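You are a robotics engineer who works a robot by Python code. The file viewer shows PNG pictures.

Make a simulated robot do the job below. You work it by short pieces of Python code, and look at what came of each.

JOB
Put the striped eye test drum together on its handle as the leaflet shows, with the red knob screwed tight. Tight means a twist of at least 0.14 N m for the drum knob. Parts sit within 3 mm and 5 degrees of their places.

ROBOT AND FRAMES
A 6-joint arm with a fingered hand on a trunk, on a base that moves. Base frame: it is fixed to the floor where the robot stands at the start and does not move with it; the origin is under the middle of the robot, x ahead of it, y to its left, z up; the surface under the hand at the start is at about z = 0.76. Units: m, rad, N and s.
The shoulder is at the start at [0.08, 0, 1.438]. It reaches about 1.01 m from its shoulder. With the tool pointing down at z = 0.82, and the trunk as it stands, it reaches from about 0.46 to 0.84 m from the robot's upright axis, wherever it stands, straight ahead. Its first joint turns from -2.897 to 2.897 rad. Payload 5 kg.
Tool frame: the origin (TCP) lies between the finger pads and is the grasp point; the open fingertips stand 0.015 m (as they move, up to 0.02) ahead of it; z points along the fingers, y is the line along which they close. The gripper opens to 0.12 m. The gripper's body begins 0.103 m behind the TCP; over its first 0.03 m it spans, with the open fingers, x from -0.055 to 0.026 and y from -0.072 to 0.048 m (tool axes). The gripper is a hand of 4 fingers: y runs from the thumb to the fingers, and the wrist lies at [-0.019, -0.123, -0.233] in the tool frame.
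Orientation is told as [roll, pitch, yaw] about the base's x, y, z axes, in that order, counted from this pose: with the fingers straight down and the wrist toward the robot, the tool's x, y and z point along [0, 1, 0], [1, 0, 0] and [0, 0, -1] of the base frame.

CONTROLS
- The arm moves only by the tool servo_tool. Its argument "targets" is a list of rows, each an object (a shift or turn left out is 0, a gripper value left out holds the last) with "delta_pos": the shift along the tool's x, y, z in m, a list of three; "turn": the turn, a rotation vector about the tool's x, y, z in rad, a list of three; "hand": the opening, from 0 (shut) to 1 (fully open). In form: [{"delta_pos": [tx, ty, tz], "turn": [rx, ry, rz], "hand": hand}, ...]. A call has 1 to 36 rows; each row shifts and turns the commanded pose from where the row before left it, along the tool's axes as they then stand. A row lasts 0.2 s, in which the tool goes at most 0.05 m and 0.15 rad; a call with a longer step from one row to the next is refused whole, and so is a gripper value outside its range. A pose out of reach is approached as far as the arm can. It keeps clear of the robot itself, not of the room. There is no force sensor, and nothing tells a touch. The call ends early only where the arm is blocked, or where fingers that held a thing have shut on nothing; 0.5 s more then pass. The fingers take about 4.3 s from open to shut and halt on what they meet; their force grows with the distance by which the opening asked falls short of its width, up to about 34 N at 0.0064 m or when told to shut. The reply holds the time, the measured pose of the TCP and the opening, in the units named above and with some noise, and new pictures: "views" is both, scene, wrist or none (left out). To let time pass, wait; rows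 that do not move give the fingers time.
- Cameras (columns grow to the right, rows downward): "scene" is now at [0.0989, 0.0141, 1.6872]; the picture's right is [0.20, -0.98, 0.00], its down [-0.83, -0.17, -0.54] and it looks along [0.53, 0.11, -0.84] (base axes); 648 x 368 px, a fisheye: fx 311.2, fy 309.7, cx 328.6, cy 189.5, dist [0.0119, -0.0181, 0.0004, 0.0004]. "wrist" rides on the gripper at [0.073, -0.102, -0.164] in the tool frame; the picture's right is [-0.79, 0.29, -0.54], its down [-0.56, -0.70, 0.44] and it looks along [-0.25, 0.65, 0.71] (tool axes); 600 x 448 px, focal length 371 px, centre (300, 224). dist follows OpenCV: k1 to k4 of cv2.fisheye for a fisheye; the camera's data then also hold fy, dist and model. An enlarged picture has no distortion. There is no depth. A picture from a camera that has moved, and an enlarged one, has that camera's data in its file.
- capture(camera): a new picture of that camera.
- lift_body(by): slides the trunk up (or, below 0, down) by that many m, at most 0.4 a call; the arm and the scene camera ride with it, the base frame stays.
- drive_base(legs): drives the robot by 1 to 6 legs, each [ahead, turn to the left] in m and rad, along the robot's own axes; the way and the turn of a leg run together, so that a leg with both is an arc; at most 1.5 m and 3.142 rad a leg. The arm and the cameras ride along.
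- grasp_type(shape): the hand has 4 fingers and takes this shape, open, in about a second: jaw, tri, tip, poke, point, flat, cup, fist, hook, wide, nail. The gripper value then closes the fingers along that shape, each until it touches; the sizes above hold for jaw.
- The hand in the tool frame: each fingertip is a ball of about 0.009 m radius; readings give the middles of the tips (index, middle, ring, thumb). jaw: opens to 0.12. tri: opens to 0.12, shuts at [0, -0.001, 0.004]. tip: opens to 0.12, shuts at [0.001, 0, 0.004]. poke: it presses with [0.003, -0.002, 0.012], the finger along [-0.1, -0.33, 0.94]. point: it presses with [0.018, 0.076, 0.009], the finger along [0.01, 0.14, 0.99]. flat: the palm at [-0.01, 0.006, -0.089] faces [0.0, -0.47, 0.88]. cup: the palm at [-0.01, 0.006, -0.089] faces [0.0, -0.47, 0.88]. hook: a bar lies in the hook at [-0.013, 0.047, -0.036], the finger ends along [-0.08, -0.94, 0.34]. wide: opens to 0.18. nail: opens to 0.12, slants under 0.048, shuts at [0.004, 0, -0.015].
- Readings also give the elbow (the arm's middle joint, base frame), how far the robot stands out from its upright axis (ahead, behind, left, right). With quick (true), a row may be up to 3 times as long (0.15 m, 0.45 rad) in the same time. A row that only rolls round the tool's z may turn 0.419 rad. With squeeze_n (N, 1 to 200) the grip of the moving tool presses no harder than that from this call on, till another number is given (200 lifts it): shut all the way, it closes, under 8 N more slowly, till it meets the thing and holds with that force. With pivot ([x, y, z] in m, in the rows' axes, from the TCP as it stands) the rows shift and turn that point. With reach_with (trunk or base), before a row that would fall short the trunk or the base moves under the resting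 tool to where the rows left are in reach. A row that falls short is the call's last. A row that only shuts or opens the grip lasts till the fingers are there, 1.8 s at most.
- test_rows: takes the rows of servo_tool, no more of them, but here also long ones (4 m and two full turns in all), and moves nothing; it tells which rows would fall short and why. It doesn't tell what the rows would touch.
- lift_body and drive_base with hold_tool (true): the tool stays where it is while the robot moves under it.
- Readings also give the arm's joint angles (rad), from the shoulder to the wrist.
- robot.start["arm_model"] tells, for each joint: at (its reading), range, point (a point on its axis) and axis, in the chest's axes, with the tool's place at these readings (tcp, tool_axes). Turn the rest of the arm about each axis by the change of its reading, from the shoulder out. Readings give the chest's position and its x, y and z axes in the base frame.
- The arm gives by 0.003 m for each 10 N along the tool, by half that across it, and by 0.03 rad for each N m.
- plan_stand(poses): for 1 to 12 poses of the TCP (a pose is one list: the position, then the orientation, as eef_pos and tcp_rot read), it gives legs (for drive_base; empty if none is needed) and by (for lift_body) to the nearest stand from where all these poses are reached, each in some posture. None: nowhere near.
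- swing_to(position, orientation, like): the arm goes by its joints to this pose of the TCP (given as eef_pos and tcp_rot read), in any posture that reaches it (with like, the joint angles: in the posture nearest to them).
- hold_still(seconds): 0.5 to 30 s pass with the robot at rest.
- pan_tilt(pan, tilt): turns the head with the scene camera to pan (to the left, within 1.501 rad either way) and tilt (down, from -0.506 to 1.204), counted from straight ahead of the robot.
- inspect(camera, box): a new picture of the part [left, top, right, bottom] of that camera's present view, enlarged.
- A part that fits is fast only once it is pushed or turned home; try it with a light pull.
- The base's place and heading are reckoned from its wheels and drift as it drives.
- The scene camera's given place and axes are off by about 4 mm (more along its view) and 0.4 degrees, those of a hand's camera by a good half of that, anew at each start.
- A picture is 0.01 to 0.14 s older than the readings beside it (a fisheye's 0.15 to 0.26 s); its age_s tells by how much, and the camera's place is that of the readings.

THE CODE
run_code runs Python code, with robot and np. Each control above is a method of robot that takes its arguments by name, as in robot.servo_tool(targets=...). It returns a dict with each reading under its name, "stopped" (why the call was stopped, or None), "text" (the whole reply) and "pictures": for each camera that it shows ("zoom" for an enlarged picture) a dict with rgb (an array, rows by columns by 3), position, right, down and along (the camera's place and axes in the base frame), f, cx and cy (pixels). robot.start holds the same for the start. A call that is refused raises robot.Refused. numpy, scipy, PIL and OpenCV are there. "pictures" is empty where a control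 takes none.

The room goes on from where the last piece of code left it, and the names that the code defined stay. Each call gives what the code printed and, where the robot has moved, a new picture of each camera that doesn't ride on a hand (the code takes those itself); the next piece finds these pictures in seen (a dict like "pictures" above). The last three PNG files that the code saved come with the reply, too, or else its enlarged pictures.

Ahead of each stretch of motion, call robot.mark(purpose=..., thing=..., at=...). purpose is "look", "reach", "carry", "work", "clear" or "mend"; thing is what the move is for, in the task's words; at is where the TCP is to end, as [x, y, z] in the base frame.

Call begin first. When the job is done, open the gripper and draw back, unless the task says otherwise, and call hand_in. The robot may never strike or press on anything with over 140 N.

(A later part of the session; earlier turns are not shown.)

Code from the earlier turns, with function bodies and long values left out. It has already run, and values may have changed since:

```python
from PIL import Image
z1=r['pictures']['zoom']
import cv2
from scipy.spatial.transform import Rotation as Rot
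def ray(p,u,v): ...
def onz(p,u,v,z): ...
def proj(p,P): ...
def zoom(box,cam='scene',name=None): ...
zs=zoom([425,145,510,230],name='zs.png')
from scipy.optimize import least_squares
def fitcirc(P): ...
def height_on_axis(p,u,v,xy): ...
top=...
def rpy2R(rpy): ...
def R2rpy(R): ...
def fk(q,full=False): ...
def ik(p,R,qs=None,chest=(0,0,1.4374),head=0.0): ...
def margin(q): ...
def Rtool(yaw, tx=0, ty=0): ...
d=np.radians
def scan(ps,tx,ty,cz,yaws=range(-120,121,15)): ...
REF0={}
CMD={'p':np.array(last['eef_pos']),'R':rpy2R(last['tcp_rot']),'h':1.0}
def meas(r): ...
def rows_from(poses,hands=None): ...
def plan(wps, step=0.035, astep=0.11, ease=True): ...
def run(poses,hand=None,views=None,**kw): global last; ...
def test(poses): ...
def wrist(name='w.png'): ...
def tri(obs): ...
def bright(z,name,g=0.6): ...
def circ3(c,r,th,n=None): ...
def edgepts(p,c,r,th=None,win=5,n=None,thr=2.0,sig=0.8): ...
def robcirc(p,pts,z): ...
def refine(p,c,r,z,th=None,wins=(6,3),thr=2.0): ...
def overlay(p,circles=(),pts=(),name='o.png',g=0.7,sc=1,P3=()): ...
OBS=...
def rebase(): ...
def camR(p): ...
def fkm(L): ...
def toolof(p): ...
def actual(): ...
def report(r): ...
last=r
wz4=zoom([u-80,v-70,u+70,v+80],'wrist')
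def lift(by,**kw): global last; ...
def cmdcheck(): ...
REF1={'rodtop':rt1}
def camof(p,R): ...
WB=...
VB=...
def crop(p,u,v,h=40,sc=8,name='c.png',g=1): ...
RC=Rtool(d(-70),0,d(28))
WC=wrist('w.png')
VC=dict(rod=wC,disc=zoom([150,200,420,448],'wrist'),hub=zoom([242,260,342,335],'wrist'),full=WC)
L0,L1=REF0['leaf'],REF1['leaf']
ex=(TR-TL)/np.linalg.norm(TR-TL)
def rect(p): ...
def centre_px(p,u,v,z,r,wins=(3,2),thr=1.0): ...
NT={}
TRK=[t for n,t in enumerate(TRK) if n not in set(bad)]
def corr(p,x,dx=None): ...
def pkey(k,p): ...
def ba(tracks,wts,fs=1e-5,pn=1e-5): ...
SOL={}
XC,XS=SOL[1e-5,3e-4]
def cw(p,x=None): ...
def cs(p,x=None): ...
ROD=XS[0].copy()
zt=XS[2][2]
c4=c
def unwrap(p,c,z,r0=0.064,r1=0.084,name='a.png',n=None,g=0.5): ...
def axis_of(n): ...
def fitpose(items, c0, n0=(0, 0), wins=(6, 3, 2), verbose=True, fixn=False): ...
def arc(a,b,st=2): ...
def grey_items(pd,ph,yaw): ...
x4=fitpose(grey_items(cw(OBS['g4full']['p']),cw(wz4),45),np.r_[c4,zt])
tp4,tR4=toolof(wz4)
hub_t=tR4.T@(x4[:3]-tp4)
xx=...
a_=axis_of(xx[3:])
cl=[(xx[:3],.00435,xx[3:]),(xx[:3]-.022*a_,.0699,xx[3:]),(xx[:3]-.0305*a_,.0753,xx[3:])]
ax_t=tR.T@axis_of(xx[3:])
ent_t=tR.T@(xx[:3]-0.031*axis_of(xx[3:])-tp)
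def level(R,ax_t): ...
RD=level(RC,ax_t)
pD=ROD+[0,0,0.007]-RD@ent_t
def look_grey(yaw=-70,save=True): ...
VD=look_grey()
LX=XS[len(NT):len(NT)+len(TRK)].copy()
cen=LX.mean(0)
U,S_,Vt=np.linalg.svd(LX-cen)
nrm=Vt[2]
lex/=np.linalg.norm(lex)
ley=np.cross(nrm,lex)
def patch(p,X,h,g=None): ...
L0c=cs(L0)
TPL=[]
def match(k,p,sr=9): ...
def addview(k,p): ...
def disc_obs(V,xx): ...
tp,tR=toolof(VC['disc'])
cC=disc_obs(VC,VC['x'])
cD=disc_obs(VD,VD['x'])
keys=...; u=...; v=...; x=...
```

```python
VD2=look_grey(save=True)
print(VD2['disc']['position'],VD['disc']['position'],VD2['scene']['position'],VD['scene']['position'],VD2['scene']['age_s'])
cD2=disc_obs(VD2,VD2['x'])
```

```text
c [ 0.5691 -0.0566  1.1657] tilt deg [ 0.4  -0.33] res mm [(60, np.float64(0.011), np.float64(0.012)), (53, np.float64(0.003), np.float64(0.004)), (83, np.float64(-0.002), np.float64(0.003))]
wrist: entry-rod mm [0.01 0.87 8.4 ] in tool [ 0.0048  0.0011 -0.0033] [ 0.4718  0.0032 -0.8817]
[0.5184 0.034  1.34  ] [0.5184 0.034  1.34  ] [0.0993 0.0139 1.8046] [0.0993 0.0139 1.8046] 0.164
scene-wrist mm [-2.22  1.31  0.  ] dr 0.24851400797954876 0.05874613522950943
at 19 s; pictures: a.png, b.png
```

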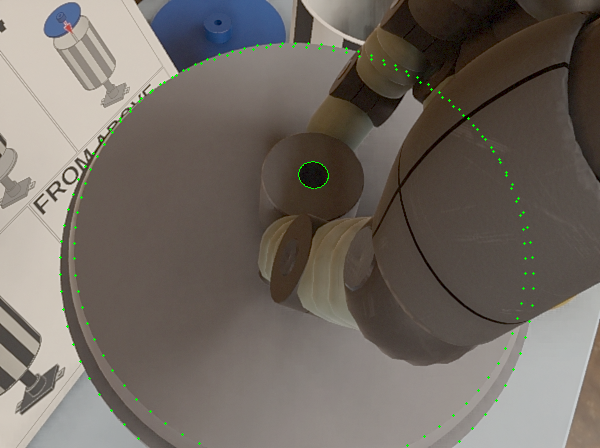

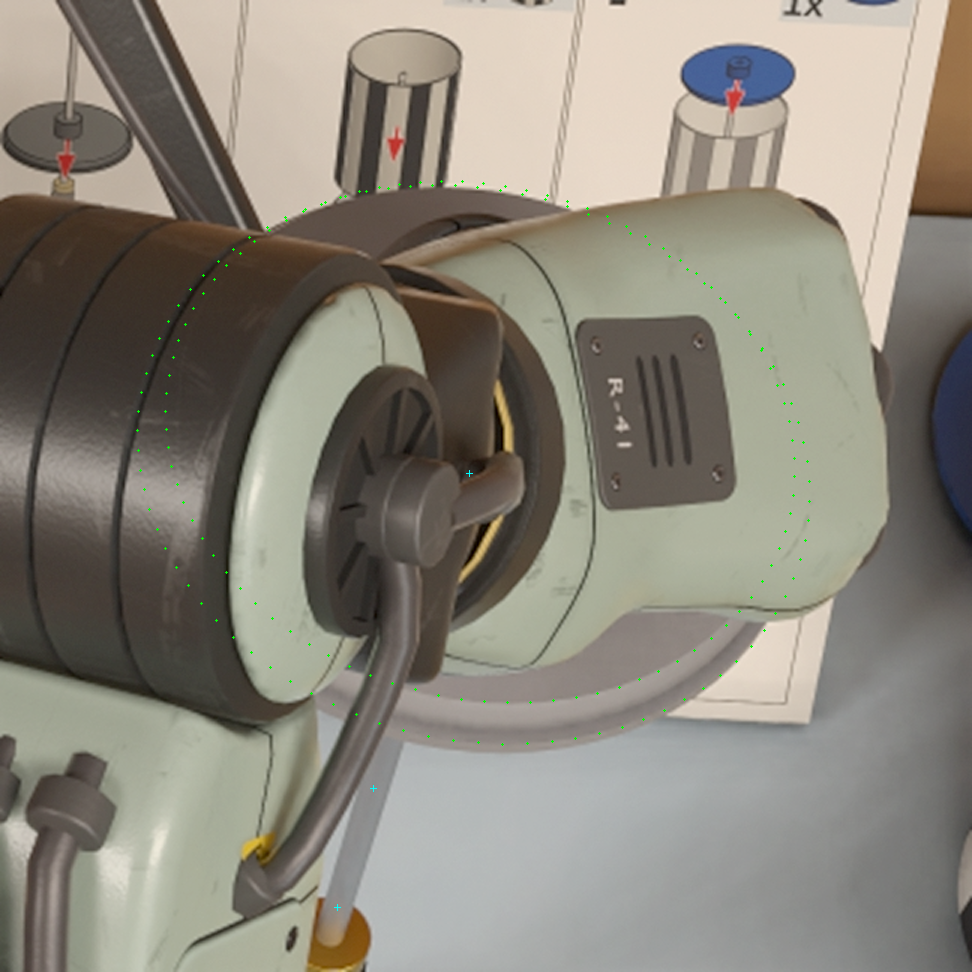

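```python
def wait(s=0.5):
    global last
    last=robot.hold_still(seconds=s); report(last)
wait(0.5)
VE=look_grey(save=False)
print(VE['disc']['position'],VD['disc']['position'])
cE=disc_obs(VE,VE['x'])
VE['leaf1']=zoom([0,130,240,310],'wrist'); VE['leaf2']=zoom([0,268,240,448],'wrist'); VE['blue']=zoom([190,165,290,240],'wrist'); VE['sleaf']=zoom([305,115,437,210]); VE['sblue']=zoom([420,152,480,212])
for p in(VE['leaf1'],VE['leaf2']): addview('w',p)
for p in(VE['scene'],VE['sleaf']): addview('s',p)
u,v=proj(cw(VE['blue']),XS[1])[0]; NT['blue'].append(('w',VE['blue'],*centre_px(VE['blue'],u,v,0.794,0.0044,wins=(5,3,2))))
u,v=proj(cs(VE['sblue']),XS[1])[0]; NT['blue'].append(('s',VE['sblue'],*centre_px(VE['sblue'],u,v,0.794,0.0044,wins=(5,3,2))))
u,v=proj(cs(VC['scene']),ROD)[0]; print(u,v,crop(VC['scene'],u,v,25,14,'c.png'))
overlay(cs(VE['scene']),[(VE['x'][:3]-[0,0,.022],.0699,VE['x'][3:]),(VE['x'][:3]-[0,0,.0305],.0753,VE['x'][3:])],P3=[ROD,ROD-[0,0,.15],ROD-[0,0,.22]],name='b.png',sc=1.5)
```

```text
t 19.1 stopped None pos [ 0.5659 -0.0563  1.1606] err mm [-0.8  1.7  1.4] rot err deg [-0.21 -0.04 -0.16] w 0.0246
  q [-0.047, 0.03, 0.0, 2.302, -0.482, -1.662, 1.227] chest [0.0014, -0.0002, 1.555] tips [[0.0009, 0.022, 0.0047], [-0.011, -0.002, -0.0689], [-0.0331, -0.0054, -0.0782], [-0.0001, -0.0214, 0.0028]]
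c [ 0.5687 -0.0565  1.1658] tilt deg [ 0.27 -0.18] res mm [(60, np.float64(0.011), np.float64(0.028)), (53, np.float64(-0.0), np.float64(0.001)), (83, np.float64(-0.0), np.float64(0.001))]
wrist: entry-rod mm [-0.42  0.95  8.46] in tool [ 0.0048  0.0011 -0.0033] [ 0.4754  0.0035 -0.8798]
[0.5179 0.0344 1.3399] [0.5184 0.034  1.34  ]
scene-wrist mm [-1.16  1.14  0.  ] dr 0.35679366115887223 0.05069572765277475
added 27
added 20
added 9
added 49
   [295.6 286.6] 4.32 0.023
   [273.5 298.9] 4.21 0.03
612.6014281182752 264.00048584278113 (587, 239, 14)
at 19 s; pictures: scene, c.png, b.png
```

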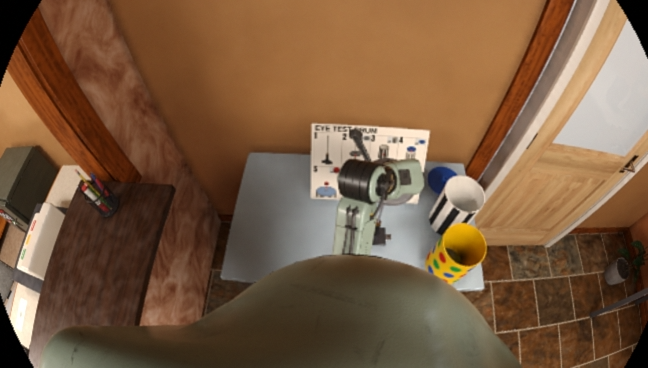

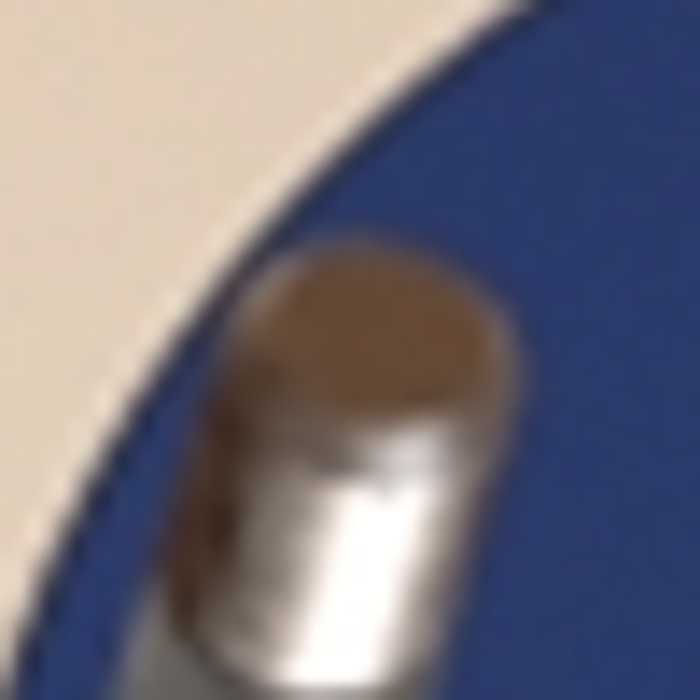

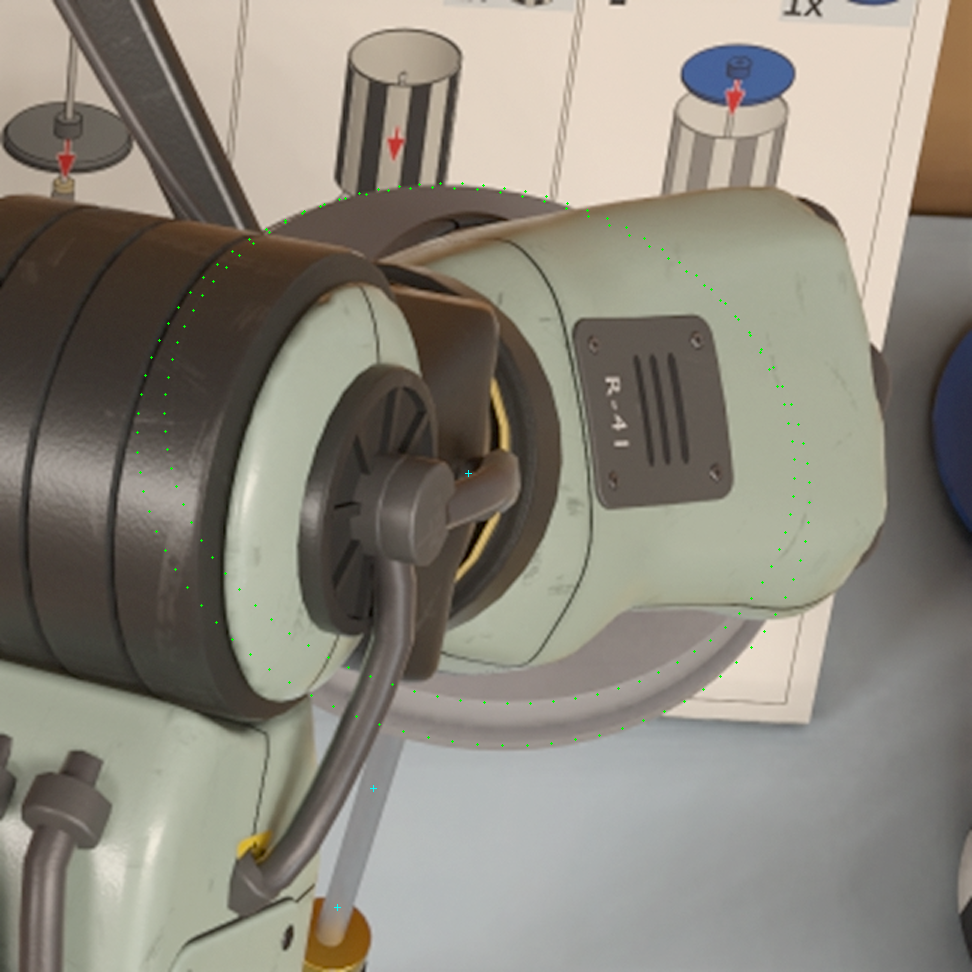

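```python
NT['rod'].append(('s',VC['scene'],587+(375+.5)/14-.5,239+(328+.5)/14-.5))
eE=VE['x'][:3]-0.028*axis_of(VE['x'][3:])
NT['discE']=[('w',VE['disc'],*proj(cw(VE['disc']),eE)[0]),('s',VE['scene'],*proj(cs(VE['scene']),cE-0.028*axis_of(VE['x'][3:]))[0])]
WT=dict(rod=1,blue=.7,grey=1,cornFR=.3,discE=.5)
for pn in (3e-4,7e-4):
    trk=list(NT.values())+TRK
    x,sd,Xs,es,rms=ba(trk,[WT[k] for k in NT]+[.8]*len(TRK),1e-5,pn); SOL[pn]=(x,Xs)
    keys=sorted({pkey(k,p) for ob in trk for k,p,u,v in ob})
    print('==',pn,'rms',rms,'\nscene',(x[:8]*1000).round(1),'\nwrist',(x[8:16]*1000).round(1),(sd[8:16]*1000).round(1))
    for k,X,e in zip(NT,Xs,es): print(k,X,e)
    for V,c in ((VE,cE),):
        q0_=cw(V['disc']); q1=corr(V['disc'],x[8:16],x[16+6*keys.index(pkey('w',V['disc'])):][:6])
        e0=V['x'][:3]-0.031*axis_of(V['x'][3:]); e1=q1['position']+camR(q1)@camR(q0_).T@(e0-q0_['position'])
        s1=corr(V['scene'],x[:8],x[16+6*keys.index(pkey('s',V['scene'])):][:6]); u,v=proj(cs(V['scene']),c-0.031*axis_of(V['x'][3:]))[0]
        print('entry-rod wrist',((e1-Xs[0])*1000).round(2),'scene',((onz(s1,u,v,e1[2])-Xs[0])*1000).round(2),'tri',((Xs[4]-Xs[0])*1000).round(2))
for k,dx in zip(keys,x[16:].reshape(-1,6)): print(k[0],np.array(k[1:]),(dx*1000).round(2))
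```

```text
== 0.0003 rms 0.3052884661710299 
scene [  -3.     1.2    2.3   -1.2    1.8   -6.9    0.  -881.8] 
wrist [  -0.3   -1.    -3.8   -0.1   -1.2    3.1   -0.  -505.6] [  1.2   1.7   1.5   0.8   1.6   1.9   0.  131.9]
rod [ 0.5711 -0.0576  1.1266] [0.05 0.07 0.21 0.33 0.23]
blue [ 0.8709 -0.3266  0.7943] [0.04 0.05 0.11 0.13 0.02 0.06 0.1 ]
grey [0.4112 0.3463 0.7955] [0.01 0.03 0.04 0.01]
cornFR [ 0.9936 -0.4245  0.7633] [0.09 0.14 0.13 0.27]
discE [ 0.5693 -0.0558  1.1379] [0.17 0.39]
entry-rod wrist [-1.83  1.91  8.87] scene [-2.6   2.18  8.87] tri [-1.87  1.81 11.28]
== 0.0007 rms 0.2595132324669738 
scene [  -2.7    1.4    2.8   -1.4    2.    -6.5    0.  -899.2] 
wrist [  -0.4   -0.9   -3.     0.1   -1.2    2.9   -0.  -493.4] [  1.8   2.1   2.2   1.2   1.6   2.2   0.  134.1]
rod [ 0.5707 -0.0575  1.1271] [0.03 0.04 0.15 0.21 0.14]
blue [ 0.8701 -0.3263  0.7952] [0.02 0.06 0.12 0.2  0.01 0.04 0.09]
grey [0.4113 0.346  0.7959] [0.   0.01 0.01 0.  ]
cornFR [ 0.9925 -0.424   0.7642] [0.1  0.16 0.15 0.31]
discE [ 0.5689 -0.0557  1.1383] [0.13 0.3 ]
entry-rod wrist [-1.74  1.78  8.54] scene [-2.32  2.03  8.54] tri [-1.8   1.74 11.16]
s [0.0985 0.0138 1.6873] [-0.    0.15 -0.03  0.04  0.    0.01]
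s [0.0989 0.0141 1.6872] [-0.59 -0.16 -0.07  0.16 -0.69  0.14]
s [0.0992 0.0138 1.8046] [-0.39 -0.42  0.07  0.34 -0.07 -0.29]
s [0.0992 0.014  1.8046] [ 0.36  0.14  0.27 -0.2   0.53  0.87]
s [0.0992 0.0143 1.8046] [ 0.73  0.41  0.14 -0.52  0.26 -1.36]
s [0.0993 0.0139 1.8046] [-0.3  -0.   -0.18  0.09  0.04  0.31]
w [0.3489 0.2627 0.9729] [-0.26  0.07 -0.02  0.1   0.33 -0.06]
w [0.3721 0.2439 1.0303] [ 0.36 -0.04  0.07 -0.06 -0.35  0.09]
w [0.3867 0.2459 1.2795] [ 0.24  0.47 -0.16  0.   -0.26  0.24]
w [0.4235 0.1964 1.1398] [-0.   -0.1   0.04 -0.07 -0.01 -0.02]
w [0.4549 0.1379 1.3506] [-1.18 -0.75  1.46 -0.15 -0.45 -0.21]
w [0.5179 0.0344 1.3399] [ 0.59  0.08 -0.74  0.05  0.33  0.  ]
w [0.5184 0.034  1.34  ] [ 0.1   0.06 -1.19  0.14  0.25  0.1 ]
at 19 s; pictures: none, as the robot has not moved
```

```python
XC,XS=SOL[7e-4]; ROD=XS[0].copy()
def go(p,R=None,hand=None,step=0.035,astep=0.11,rest=1,**kw):
    ps=plan([(np.array(p,float),R)],step,astep); return run(ps+[ps[-1]]*rest,hand,**kw)
r=go(CMD['p']+[0.0019,-0.0019,-0.005],rest=2)
VF=look_grey(save=False); cF=disc_obs(VF,VF['x'])
Image.fromarray(VF['hub']['rgb']).save('a.png')
```

```text
t 19.8 stopped None pos [ 0.5694 -0.0579  1.1544] err mm [0.9 2.  0.1] rot err deg [-0.27 -0.03 -0.15] w 0.0246
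  q [-0.042, 0.026, 0.0, 2.288, -0.478, -1.644, 1.232] chest [0.0014, -0.0002, 1.555] tips [[0.0009, 0.022, 0.0047], [-0.011, -0.002, -0.0689], [-0.0331, -0.0054, -0.0782], [-0.0001, -0.0214, 0.0028]]
c [ 0.5725 -0.0574  1.1606] tilt deg [ 0.11 -0.22] res mm [(60, np.float64(0.012), np.float64(0.028)), (53, np.float64(0.005), np.float64(0.007)), (83, np.float64(-0.002), np.float64(0.004))]
wrist: entry-rod mm [1.95 0.13 2.45] in tool [ 0.0057  0.0005 -0.0039] [ 0.4752  0.0016 -0.8799]
scene-wrist mm [-1.29  0.38  0.  ] dr 0.5146110763576341 0.04396055273740761
at 20 s; pictures: scene, a.png
```

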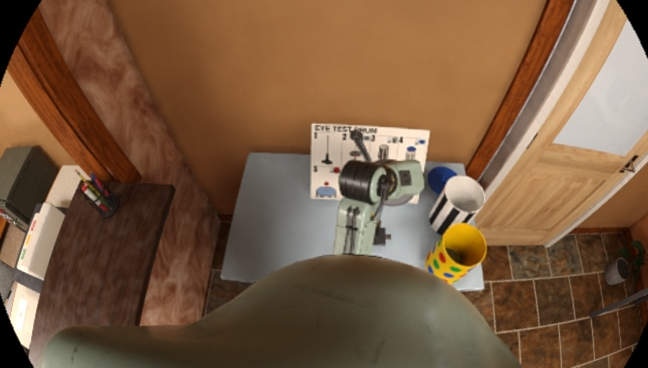

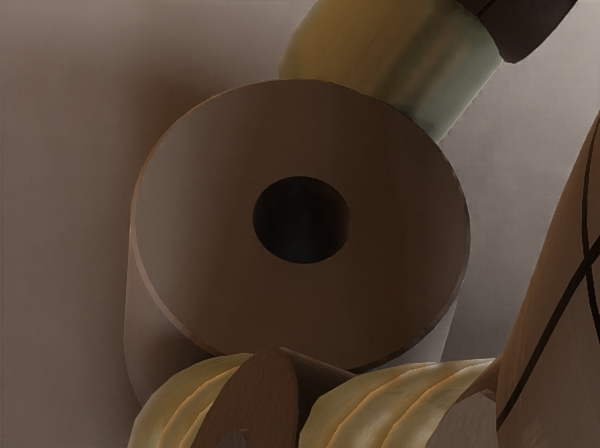

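```python
p0=CMD['p'].copy(); R=CMD['R']
ps=[(p0+[-0.0012,-0.0003,-0.001],R),(p0+[-0.0012,-0.0003,-0.003],R),(p0+[-0.0012,-0.0003,-0.005],R),(p0+[-0.0012,-0.0003,-0.007],R)]
r=run(ps+[ps[-1]]*2)
VG=look_grey(save=False); cG=disc_obs(VG,VG['x'])
bright(VG['hub'],'a.png'); bright(VG['disc'],'b.png')
```

```text
t 21.1 stopped None pos [ 0.5671 -0.0571  1.1482] err mm [-0.3  3.2  1. ] rot err deg [-0.23 -0.02 -0.03] w 0.0246
  q [-0.042, 0.012, 0.0, 2.278, -0.478, -1.621, 1.243] chest [0.0013, -0.0002, 1.555] tips [[0.0009, 0.022, 0.0047], [-0.011, -0.002, -0.0689], [-0.0331, -0.0054, -0.0782], [-0.0001, -0.0214, 0.0028]]
c [ 0.5702 -0.0566  1.1544] tilt deg [ 0.18 -0.39] res mm [(60, np.float64(0.01), np.float64(0.011)), (53, np.float64(0.002), np.float64(0.002)), (83, np.float64(-0.0), np.float64(0.001))]
wrist: entry-rod mm [-0.28  0.99 -3.68] in tool [ 0.0057  0.0006 -0.0039] [ 0.4724  0.001  -0.8814]
scene-wrist mm [ 0.75 -0.14  0.  ] dr 0.24378963248623942 0.05688881218390718
at 21 s; pictures: scene, a.png, b.png
```

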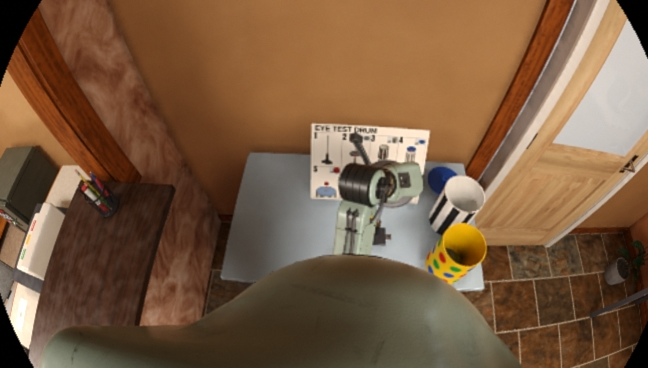

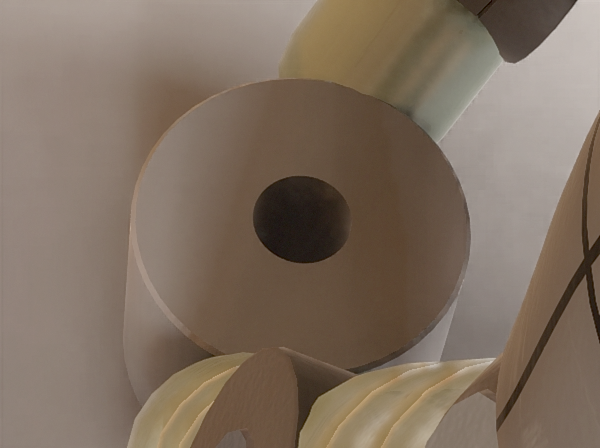

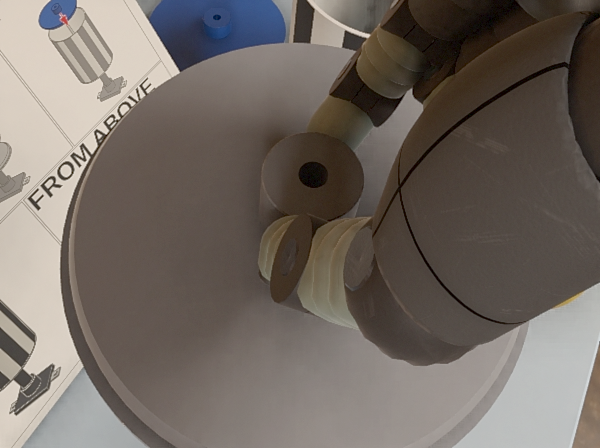

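```python
p0=CMD['p'].copy()
ps=plan([(p0+[0,0.0008,-0.012],R),(p0+[0,0.0018,-0.045],R)],step=0.008)
r=run(ps+[ps[-1]])
VH=dict(hub=zoom([232,240,352,330],'wrist'),disc=zoom([150,200,420,448],'wrist'))
overlay(cw(VH['hub']),[(ROD,0.003)],name='a.png'); bright(VH['disc'],'b.png')
```

```text
t 23.2 stopped None pos [ 0.5674 -0.0588  1.102 ] err mm [ 0.  -0.3 -0.3] rot err deg [-0.3   0.04 -0.11] w 0.0247
  q [-0.044, -0.049, 0.0, 2.19, -0.48, -1.492, 1.311] chest [0.0009, 0.0, 1.5547] tips [[0.0019, 0.021, 0.0048], [-0.011, -0.002, -0.0689], [-0.0331, -0.0054, -0.0782], [-0.0001, -0.0214, 0.0028]]
at 23 s; pictures: scene, a.png, b.png
```

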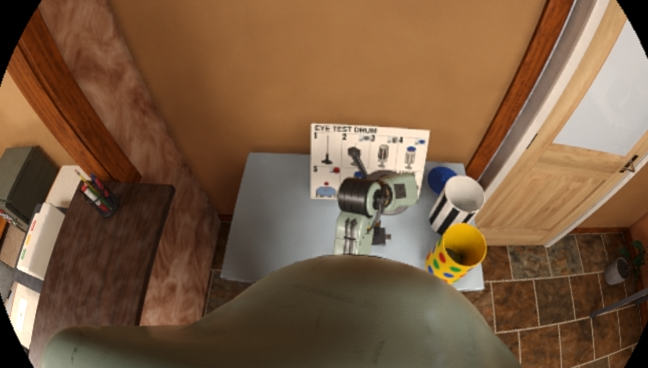

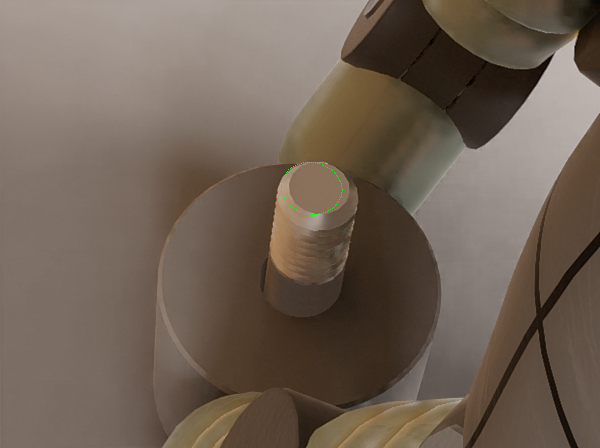

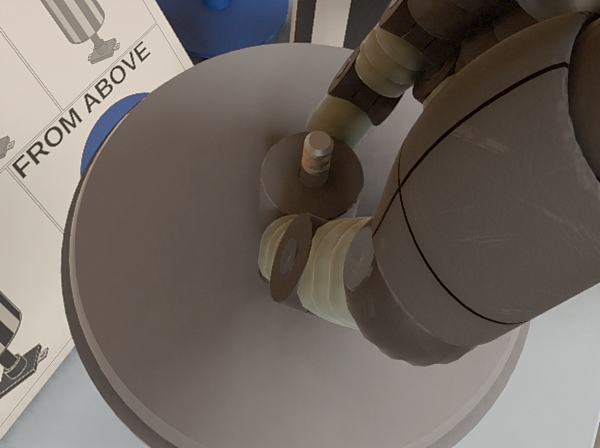

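```python
NT['rod'].append(('w',VH['hub'],*centre_px(VH['hub'],318,188,1.127,0.003)))
cols=[height_on_axis(cs(z1),268,403,ROD[:2]),height_on_axis(cs(REF1['stand']),349,217,ROD[:2]),height_on_axis(cs(VC['scene']),527,546,ROD[:2])]
print(cols)
for p in (z1,REF1['stand']): print(refine(cs(p),ROD[:2],0.012,cols[0][2],wins=(3,2))[:3])
ZC=np.mean([c[2] for c in cols]); 
zT=ZC+0.031-0.0062; print(ZC,zT)
ps=plan([(np.r_[CMD['p'][:2]+[0.0001,0.0003],zT+0.006],R)],step=0.016)
t=test(ps)
r=run(ps+[ps[-1]])
VI=dict(disc=zoom([150,200,420,448],'wrist')); w=wrist('w.png')
sc=robot.capture(camera='scene')['pictures']['scene']; u,v=proj(cs(sc),CMD['p'])[0]; zoom([u-45,v-50,u+45,v+40],name='b.png')
```

```text
[318.7 187.1] 3.03 0.033
[array([ 0.5706, -0.0578,  0.8894]), array([ 0.5706, -0.0579,  0.8883]), array([ 0.5707, -0.0577,  0.8888])]
(array([ 0.5712, -0.0578]), np.float64(0.011482112471671043), np.float64(0.00011641469183908387))
(array([ 0.5708, -0.0576]), np.float64(0.011514323354820666), np.float64(0.00011766224981005734))
0.8888481311285089 0.913648131128509
every row is in reach
fingertips at the last pose, as now bent (base frame): [[0.579, -0.076, 0.917], [0.527, -0.07, 0.975], [0.504, -0.075, 0.973], [0.562, -0.037, 0.918]]
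t 26.3 stopped None pos [ 0.5671 -0.0583  0.919 ] err mm [-0.3 -0.1 -0.7] rot err deg [-0.39 -0.   -0.12] w 0.0246
  q [-0.044, -0.133, 0.0, 1.724, -0.576, -1.012, 1.602] chest [0.0008, -0.0002, 1.5547] tips [[0.0019, 0.021, 0.0048], [-0.011, -0.002, -0.0689], [-0.0331, -0.0054, -0.0782], [0.002, -0.0211, 0.003]]
at 26 s; pictures: scene, w.png, b.png
```

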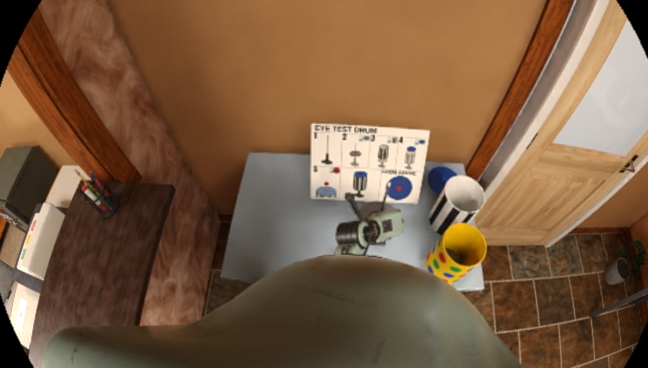

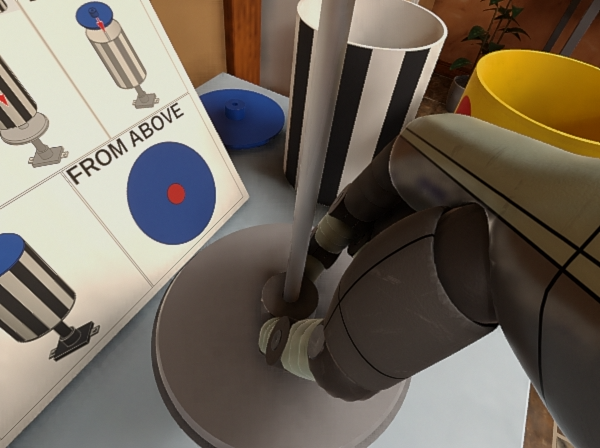

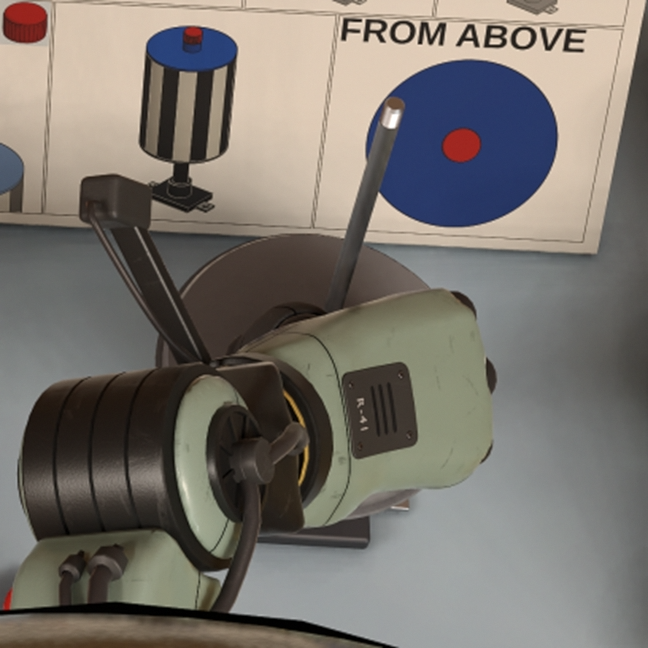

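```python
VI['leaf']=zoom([0,0,340,255],'wrist'); VI['blue']=zoom([190,75,290,150],'wrist'); VI['sleeve']=zoom([230,0,520,216],'wrist'); VI['yel']=zoom([440,30,600,150],'wrist')
p0=CMD['p'].copy()
r=run([(p0+[0,0,-0.004],R),(p0+[0,0,-0.007],R),(p0+[0,0,-0.009],R),(p0+[0,0,-0.009],R)])
VJ=dict(disc=zoom([150,200,420,448],'wrist'))
for V in (VI,VJ):
    tp,tR=toolof(V['disc']); it=grey_items(cw(V['disc']),cw(V['disc']),-70); it[0]=(it[0][0],0,0.0148,arc(-20,60,3))
    xx=fitpose(it,tp+tR@np.array([0.0057,0.0006,-0.0039])); print(tR.T@(xx[:3]-tp))
bright(VJ['disc'],'a.png')
```

```text
t 27.2 stopped None pos [ 0.5669 -0.0581  0.9137] err mm [-0.6  0.1  3.1] rot err deg [-0.33 -0.38 -0.12] w 0.0247
  q [-0.04, -0.133, 0.0, 1.703, -0.581, -0.99, 1.614] chest [-0.0006, 0.0001, 1.5558] tips [[0.0019, 0.021, 0.0048], [-0.011, -0.002, -0.0689], [-0.0331, -0.0054, -0.0782], [0.002, -0.0211, 0.003]]
c [ 0.5715 -0.0576  0.926 ] tilt deg [0.06 0.66] res mm [(27, np.float64(0.028), np.float64(0.182)), (45, np.float64(-0.01), np.float64(0.014)), (83, np.float64(-0.005), np.float64(0.054))]
[ 0.0072  0.0009 -0.004 ]
c [ 0.5713 -0.0572  0.9215] tilt deg [0.17 0.31] res mm [(27, np.float64(0.027), np.float64(0.116)), (44, np.float64(-0.007), np.float64(0.02)), (83, np.float64(0.002), np.float64(0.033))]
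[ 0.0077  0.0007 -0.0047]
at 27 s; pictures: scene, a.png
```

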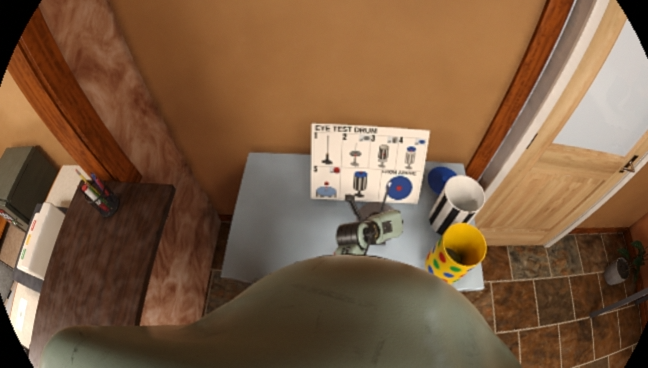

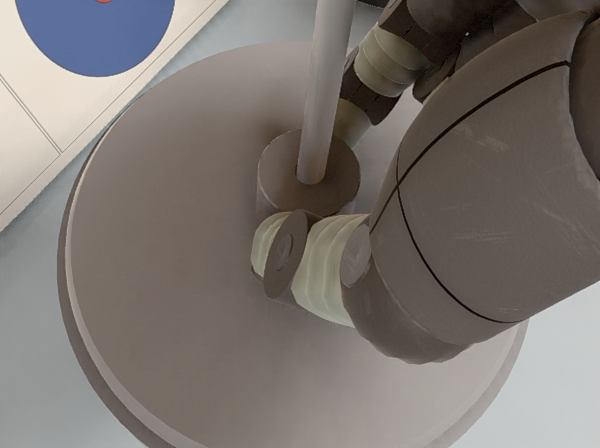

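```python
for nm,p in (('B',cw(VB['sleeve'])),('C',cw(VC['sleeve'])),('I',cw(VI['sleeve'])),('s0',cs(zs)),('s1',cs(REF1['sleeve']))):
    globals()['P_'+nm]=p
def az(p,c): v=np.array(c[:2])-p['position'][:2]; return np.degrees(np.arctan2(v[1],v[0]))
c0=np.r_[fitcirc([onz(cs(zs),u,v,0.962) for u,v in top])[0],0.962]
for rr in (0.075,0.0755,0.076):
    it=[(p,0,rr,arc(az(p,c0)-85,az(p,c0)+85,2)) for p in (P_C,P_s0,P_s1,P_B)]
    SLV=fitpose(it,c0,wins=(8,4,2),fixn=True)
SLV=fitpose([(p,0,0.0753,th) for p,_,_,th in it],c0,wins=(8,4,2),fixn=True)
overlay(P_I,[(SLV[:3],0.0753),(SLV[:3],0.0728),(np.r_[SLV[:2],0.7642],0.0753)],name='a.png',sc=1.5)
py=cs(REF0['yel']); cy_=fitcirc([onz(py,u,v,SLV[2]) for u,v in ((210,205),(340,99),(563,300),(440,412),(240,300))]); print(cy_)
YEL=np.r_[cy_[0],SLV[2]]
overlay(cw(VI['yel']),[(YEL,0.0753)],name='b.png')
TLc=tri([(cs(L0),45,147),(cs(L1),33,148),(cw(WB),64,100)])[0]; TRc=tri([(cs(L0),610,170),(cs(L1),607,173),(cw(WB),324,28),(cw(WC),184,96)])[0]
BLc=onz(cs(L1),31,502,0.765); BRc=onz(cs(L1),539,528,0.765); print(TLc,TRc,BLc,BRc)
```

```text
c [ 0.6946 -0.3427  0.9617] tilt deg [0. 0.] res mm [(85, np.float64(0.188), np.float64(0.399)), (85, np.float64(0.029), np.float64(0.035)), (85, np.float64(0.029), np.float64(0.11)), (83, np.float64(-0.073), np.float64(0.286))]
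c [ 0.6941 -0.3425  0.9615] tilt deg [-0. -0.] res mm [(84, np.float64(-0.042), np.float64(0.343)), (85, np.float64(-0.071), np.float64(0.079)), (85, np.float64(-0.054), np.float64(0.068)), (80, np.float64(-0.121), np.float64(0.335))]
c [ 0.6919 -0.3418  0.9634] tilt deg [-0. -0.] res mm [(85, np.float64(0.628), np.float64(0.64)), (85, np.float64(-0.183), np.float64(0.187)), (85, np.float64(-0.014), np.float64(0.216)), (85, np.float64(-0.279), np.float64(0.338))]
c [ 0.6943 -0.3426  0.9616] tilt deg [-0. -0.] res mm [(84, np.float64(0.087), np.float64(0.395)), (85, np.float64(-0.068), np.float64(0.07)), (85, np.float64(0.013), np.float64(0.062)), (82, np.float64(-0.033), np.float64(0.308))]
(array([ 0.5033, -0.3372]), np.float64(0.07503020628337093), np.float64(0.0003681226134286727))
[0.8326 0.2208 1.0296] [ 0.8903 -0.1951  1.0288] [0.6867 0.2011 0.765 ] [ 0.7445 -0.2168  0.765 ]
at 27 s; pictures: a.png, b.png
```

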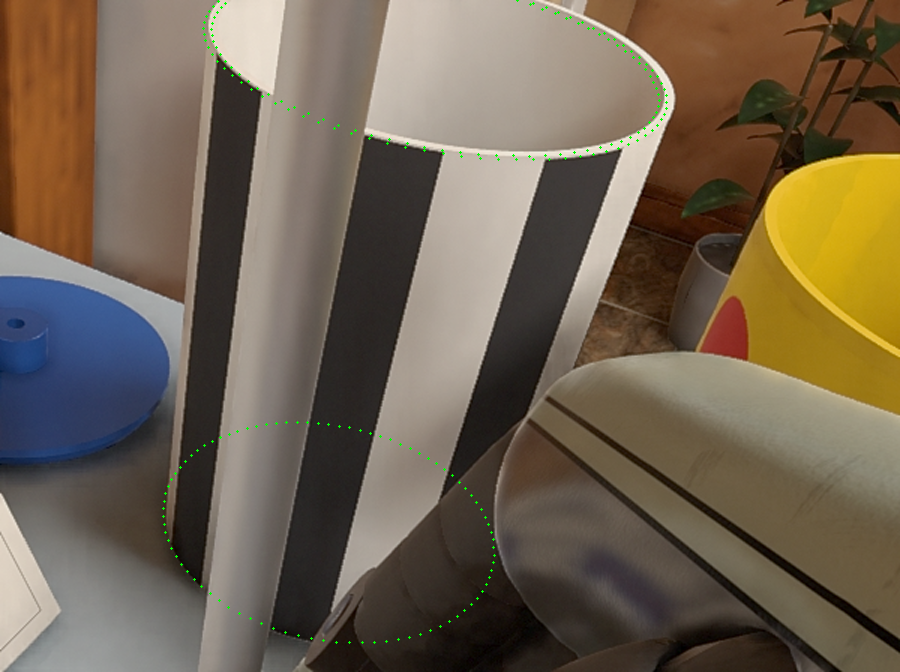

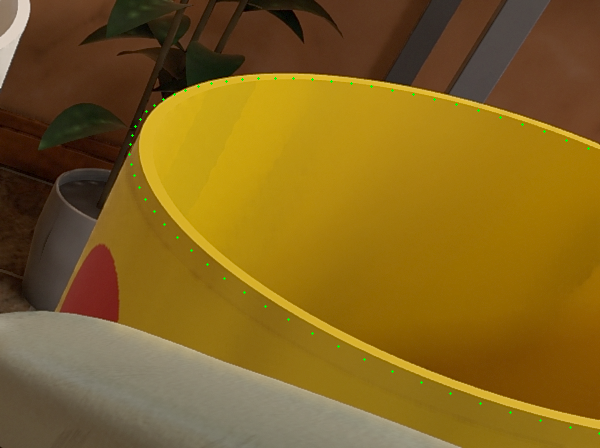

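```python
addview('w',VI['leaf'])
u,v=proj(cw(VI['blue']),XS[1])[0]; print(u,v); NT['blue'].append(('w',VI['blue'],*centre_px(VI['blue'],u,v,0.795,0.0044,wins=(9,5,3,2))))
def runba(pn=5e-4):
    global XC,XS,keys
    trk=list(NT.values())+TRK
    x,sd,Xs,es,rms=ba(trk,[WT.get(k,1) for k in NT]+[.8]*len(TRK),1e-5,pn)
    keys=sorted({pkey(k,p) for ob in trk for k,p,u,v in ob})
    print('==',pn,'rms',rms,'\nscene',(x[:8]*1000).round(1),'\nwrist',(x[8:16]*1000).round(1),(sd[8:16]*1000).round(1))
    for k,X,e in zip(NT,Xs,es): print(k,X,e)
    XC,XS=x,Xs
runba(); ROD=XS[0].copy()
for k,dx in zip(keys,XC[16:].reshape(-1,6)): print(k[0],np.array(k[1:]),(dx*1000).round(2))
for tx,ty in ((0,30),(0,40),(0,50),(0,-40),(0,-50),(-15,0),(-25,0),(-15,20),(-12,30)):
    out=[]
    for yaw in range(-90,91,15):
        q,e=ik([0.571,-0.0575,1.315],Rtool(d(yaw),d(tx),d(ty)),qs=[0,0.3,0,2.0,0,-1.7,-d(yaw)],chest=(0.001,0,1.555))
        if e<0.001: out.append('%d:%.2f'%(yaw,margin(q)))
    print(tx,ty,out)
print(Rtool(0,d(-20),0)[:,2])
```

```text
added 19
270.22880682990746 170.0861146825099
   [270.4 174.1] 4.35 0.037
== 0.0005 rms 0.27481279882142134 
scene [  -3.1    1.     3.4   -1.     1.8   -7.2    0.  -885.6] 
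wrist [  -1.2   -1.    -2.7   -0.3   -1.3    3.4   -0.  -491.6] [  1.3   1.7   1.9   1.    1.6   2.    0.  132.2]
rod [ 0.5712 -0.0578  1.1261] [0.03 0.05 0.16 0.25 0.18 0.02]
blue [ 0.871  -0.3271  0.7932] [0.02 0.07 0.1  0.18 0.01 0.03 0.1  0.05]
grey [0.4111 0.3463 0.7958] [0.   0.01 0.01 0.  ]
cornFR [ 0.9937 -0.4251  0.762 ] [0.1  0.15 0.14 0.3 ]
discE [ 0.5694 -0.056   1.1373] [0.15 0.34]
s [0.0985 0.0138 1.6873] [-0.06  0.13 -0.04  0.03  0.02  0.01]
s [0.0989 0.0141 1.6872] [-0.45 -0.19 -0.1   0.13 -0.46  0.29]
s [0.0992 0.0138 1.8046] [-0.3  -0.28  0.07  0.21 -0.05 -0.27]
s [0.0992 0.014  1.8046] [ 0.24  0.06  0.24 -0.11  0.34  0.67]
s [0.0992 0.0143 1.8046] [ 0.7   0.3   0.1  -0.36  0.15 -1.36]
s [0.0993 0.0139 1.8046] [-0.23  0.01 -0.14  0.05  0.03  0.18]
w [0.3489 0.2627 0.9729] [-0.26  0.09 -0.02  0.11  0.32 -0.06]
w [0.3721 0.2439 1.0303] [ 0.34 -0.04  0.07 -0.05 -0.34  0.09]
w [0.3867 0.2459 1.2795] [ 0.23  0.52 -0.24 -0.01 -0.02  0.05]
w [0.4235 0.1964 1.1398] [ 0.02 -0.1   0.05 -0.07 -0.02 -0.02]
w [0.4549 0.1379 1.3506] [-1.17 -0.52  1.22 -0.12 -0.37 -0.31]
w [0.5179 0.0344 1.3399] [ 0.57  0.33 -0.94  0.12  0.32  0.14]
w [0.5184 0.034  1.34  ] [ 0.11  0.33 -1.37  0.21  0.26  0.23]
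w [0.5192 0.033  1.098 ] [-0.04 -0.36  0.83  0.29 -0.32 -0.03]
w [0.5196 0.0322 1.2812] [-0.05 -0.35  0.05 -0.54  0.07 -0.02]
0 30 []
0 40 ['-90:0.00', '-75:0.05', '-60:0.01', '-45:0.05', '-30:0.11', '-15:0.08', '0:0.03']
0 50 ['-90:0.09', '-75:0.00', '-45:0.04', '-30:0.16', '-15:0.20', '0:0.12', '15:0.01']
0 -40 ['0:0.04', '15:0.06', '30:0.06', '45:0.05', '60:0.03']
0 -50 ['-15:0.08', '0:0.16', '15:0.15', '30:0.05', '45:0.01', '60:0.04', '75:0.12', '90:0.07']
-15 0 ['-45:0.00', '-30:0.02', '-15:0.04', '0:0.05', '15:0.05', '30:0.02']
-25 0 ['-75:0.00', '-60:0.11', '-45:0.16', '-30:0.05', '-15:0.00', '0:0.02', '15:0.11', '30:0.21', '45:0.14', '60:0.03']
-15 20 ['-60:0.05', '-45:0.05', '-30:0.03', '-15:0.07', '0:0.13', '15:0.09', '30:0.03']
-12 30 ['-75:0.05', '-60:0.06', '-45:0.01', '-30:0.03', '-15:0.11', '0:0.14', '15:0.08', '30:0.00']
[ 0.342   0.     -0.9397]
at 27 s; pictures: none, as the robot has not moved
```

```python
c0=SLV[:3]
PV=[cw(VC['sleeve']),cs(zs),cs(REF1['sleeve']),cw(VB['sleeve'])]
it=[(p,0,0.075,arc(az(p,c0)-85,az(p,c0)+85,2)) for p in PV]; pI=cw(VI['sleeve']); it.append((pI,0,0.075,arc(az(pI,c0)-90,az(pI,c0)-30,1)))
SLV=fitpose(it,c0,wins=(8,4,2),fixn=True)[:3]
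YEL=np.array([0.503,-0.338,SLV[2]]); ZT=0.763
def caps(a,b,r,n=None):
    a,b=np.array(a,float),np.array(b,float); n=n or max(2,int(np.linalg.norm(b-a)/0.012)+1)
    return np.c_[a+np.linspace(0,1,n)[:,None]*(b-a),np.full(n,r)]
def handmodel(tips):
    S={}
    for nm,b,t in zip(('index','middle','ring'),((0.014,0.04,-0.085),(-0.014,0.04,-0.085),(-0.042,0.038,-0.088)),tips[:3]):
        t=np.array(t); k=np.array([(b[0]+t[0])/2,max(t[1]+0.008,0.055),-0.04]) if t[2]>-0.04 else np.array([b[0],0.035,-0.035])
        S[nm]=np.r_[caps(b,k,0.014),caps(k,t,0.010)]
    t=np.array(tips[3]); k=np.array([0.003,min(t[1]+0.005,-0.05),-0.05])
    S['thumb']=np.r_[caps((0.005,-0.04,-0.11),k,0.021),caps(k,t,0.011)]
    S['palm']=np.concatenate([caps((x,0.03,-0.10),(x,-0.045,-0.14),0.021) for x in(0.008,-0.016,-0.04)])
    S['wrist']=np.r_[caps((-0.019,-0.065,-0.156),(-0.019,-0.123,-0.233),0.043),[[-0.019,-0.123,-0.233,0.065]]]
    S['cam']=np.r_[[[0.076,-0.108,-0.172,0.025]],caps((0.076,-0.108,-0.172),(0,-0.085,-0.185),0.012)]
    return S
def dcyl(P,c,r,z0,z1,hollow=False):
    dr=np.linalg.norm(P[:,:2]-c[:2],axis=1)-r
    if hollow: dr=abs(dr)
    dz=np.maximum(z0-P[:,2],P[:,2]-z1)
    return np.where((dr<0)&(dz<0),np.maximum(dr,dz),np.hypot(np.maximum(dr,0),np.maximum(dz,0)))
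def dleaf(P):
    e1=BRc-BLc; e2=TLc-BLc; a=np.clip((P-BLc)@e1/(e1@e1),0,1); b=np.clip((P-BLc)@e2/(e2@e2),0,1)
    return np.linalg.norm(P-(BLc+a[:,None]*e1+b[:,None]*e2),axis=1)
wn=np.array([np.cos(d(8)),np.sin(d(8)),0])
OB={'rod':lambda P:dcyl(P,ROD,0.004,0.76,ROD[2]),'grey':lambda P:dcyl(P,ROD,0.075,0.889,0.898),'sleeve':lambda P:dcyl(P,SLV,0.075,0.76,SLV[2],True),'yellow':lambda P:dcyl(P,YEL,0.076,0.76,YEL[2]),'leaf':dleaf,'wall':lambda P:(np.array([0.993,-0.425,0])-P)@wn,'table':lambda P:P[:,2]-ZT}
def clearance(poses,tips=None,chest=None,q=None,show=True,obs=None):
    H=handmodel(tips or last['fingertips']); chest=np.array(last['chest position'] if chest is None else chest); q=np.array(last['joint angles']) if q is None else q
    best={}; mm=9; me=0
    for i,(p,R) in enumerate(poses):
        q,e=ik(p,R,q,chest); mm=min(mm,margin(q)); me=max(me,e); pts=fk(q,True)[2]+chest
        S={k:np.c_[p+v[:,:3]@R.T,v[:,3]] for k,v in H.items()}
        S['fore']=caps(pts[4],pts[5],0.05); S['elbow']=caps(pts[3],pts[4],0.062); S['upper']=caps(pts[1],pts[3],0.055)
        for on,f in (obs or OB).items():
            for k,v in S.items():
                dd=(f(v[:,:3])-v[:,3]).min()
                if dd<best.get(on,(9,))[0]: best[on]=(round(float(dd),3),k,i)
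    if show: print('margin',round(mm,2),'ikerr',round(me,4),best)
    return best,mm,me,q
Rs=Rtool(d(-80),0,d(38))
pre=SLV+[0,0,-0.02]-0.15*Rs[:,2]
R=CMD['R']; p0=CMD['p']
ps_ret=plan([(p0-0.06*R[:,2]+[-0.012,-0.004,0],R),([0.488,-0.10,1.05],Rtool(d(-70),0,d(30))),([0.51,-0.23,1.09],Rtool(d(-74),0,d(34))),(pre,Rs)])
tp_=[[0,0.039,0.005],[-0.012,-0.004,-0.055],[-0.033,-0.009,-0.066],[0,-0.04,0.004]]
print(len(ps_ret),pre); clearance(ps_ret,tp_); clearance(ps_ret[4:],tp_); test(ps_ret)
wide=[[0.008,0.099,-0.02],[-0.014,0.099,-0.02],[-0.036,0.099,-0.025],[0,-0.1,-0.02]]
clearance([(pre,Rs)],wide);
```

```text
c [ 0.6921 -0.3418  0.9638] tilt deg [-0. -0.] res mm [(85, np.float64(0.052), np.float64(0.055)), (85, np.float64(-0.133), np.float64(0.134)), (85, np.float64(0.038), np.float64(0.04)), (80, np.float64(-1.3), np.float64(1.413)), (59, np.float64(-1.219), np.float64(1.219))]
16 [ 0.6012 -0.3578  1.062 ]
margin 0.29 ikerr 0.0 {'rod': (0.024, 'index', 0), 'grey': (0.006, 'index', 0), 'sleeve': (0.087, 'thumb', 15), 'yellow': (0.086, 'ring', 15), 'leaf': (0.194, 'index', 0), 'wall': (0.357, 'index', 0), 'table': (0.141, 'index', 0)}
margin 0.29 ikerr 0.0 {'rod': (0.073, 'thumb', 0), 'grey': (0.115, 'thumb', 0), 'sleeve': (0.087, 'thumb', 11), 'yellow': (0.086, 'ring', 11), 'leaf': (0.283, 'thumb', 11), 'wall': (0.364, 'index', 11), 'table': (0.249, 'index', 0)}
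would fall short: row 5, 6 (row 5: the arm would meet the robot's body; short by 0.004 m and 0.0 rad; another posture of the arm reaches the last pose; with reach_with the robot looks for a place from which the rows are in reach)
fingertips at the last pose, as now bent (base frame): [[0.61, -0.377, 1.06], [0.551, -0.364, 1.11], [0.528, -0.365, 1.104], [0.601, -0.336, 1.062]]
margin 0.81 ikerr 0.0 {'rod': (0.187, 'thumb', 0), 'grey': (0.21, 'thumb', 0), 'sleeve': (0.121, 'middle', 0), 'yellow': (0.106, 'thumb', 0), 'leaf': (0.297, 'thumb', 0), 'wall': (0.371, 'index', 0), 'table': (0.287, 'ring', 0)}
at 27 s; pictures: scene
```

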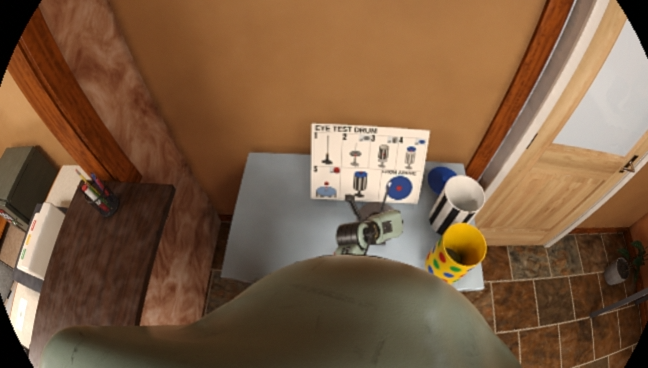

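```python
ps_ret=plan([(p0-0.06*R[:,2]+[-0.004,-0.002,0],R),([0.508,-0.092,1.065],Rtool(d(-70),0,d(27))),([0.52,-0.22,1.10],Rtool(d(-74),0,d(32))),(pre,Rs)])
clearance(ps_ret[3:],tp_); t=test(ps_ret)
if 'every row is in reach' in t['text']:
    robot.mark(purpose='clear',thing='grey bottom disc',at=[0.508,-0.092,1.065])
    r=run([(p0+[0,0,0.002],R)],hand=0.5)
    robot.mark(purpose='reach',thing='striped sleeve',at=[float(x) for x in SLV+[0,0,-0.02]])
    r=run(ps_ret,hand=1.0)
    last=robot.grasp_type(shape='wide'); report(last)
    w=wrist('w.png')
    zd=zoom([345,178,415,248],name='a.png')
    sc=robot.capture(camera='scene')['pictures']['scene']; u,v=proj(cs(sc),CMD['p'])[0]; zoom([u-55,v-55,u+55,v+55],name='b.png')
```

```text
margin 0.29 ikerr 0.0 {'rod': (0.049, 'thumb', 0), 'grey': (0.091, 'thumb', 0), 'sleeve': (0.087, 'thumb', 12), 'yellow': (0.086, 'ring', 12), 'leaf': (0.27, 'index', 0), 'wall': (0.364, 'index', 12), 'table': (0.226, 'thumb', 0)}
every row is in reach
fingertips at the last pose, as now bent (base frame): [[0.61, -0.376, 1.06], [0.551, -0.363, 1.11], [0.528, -0.365, 1.104], [0.601, -0.335, 1.062]]
t 27.9 stopped None pos [ 0.5692 -0.0566  0.9122] err mm [ 1.8  1.6 -0.4] rot err deg [-0.25 -0.1  -0.06] w 0.0274
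  q [-0.044, -0.131, 0.0, 1.703, -0.581, -0.997, 1.614] chest [0.0001, -0.0006, 1.5553] tips [[0.0018, 0.0224, 0.005], [-0.011, -0.002, -0.0689], [-0.0331, -0.0054, -0.0782], [0.0022, -0.023, 0.0035]]
t 31.7 stopped None pos [ 0.6001 -0.3557  1.0605] err mm [-1.   2.2 -1.5] rot err deg [-0.07 -0.19  0.07] w 0.114
  q [0.654, 0.147, 0.0, 1.756, -0.051, -1.012, 0.977] chest [0.0, -0.0003, 1.5554] tips [[0.0012, 0.0674, 0.0029], [-0.0112, -0.0044, -0.0559], [-0.0322, -0.0086, -0.0654], [0.0001, -0.0703, 0.0016]]
t 32.6 stopped None pos [ 0.6013 -0.3554  1.0602] err mm [ 0.1  2.4 -1.8] rot err deg [-0.1  -0.1   0.02] w 0.1779
  q [0.653, 0.147, 0.0, 1.756, -0.054, -1.012, 0.981] chest [0.0003, -0.0007, 1.5554] tips [[0.0082, 0.0974, -0.0176], [-0.0153, 0.0908, -0.0138], [-0.0373, 0.0889, -0.0172], [0.0004, -0.1007, -0.0179]]
at 33 s; pictures: scene, w.png, a.png, b.png
```

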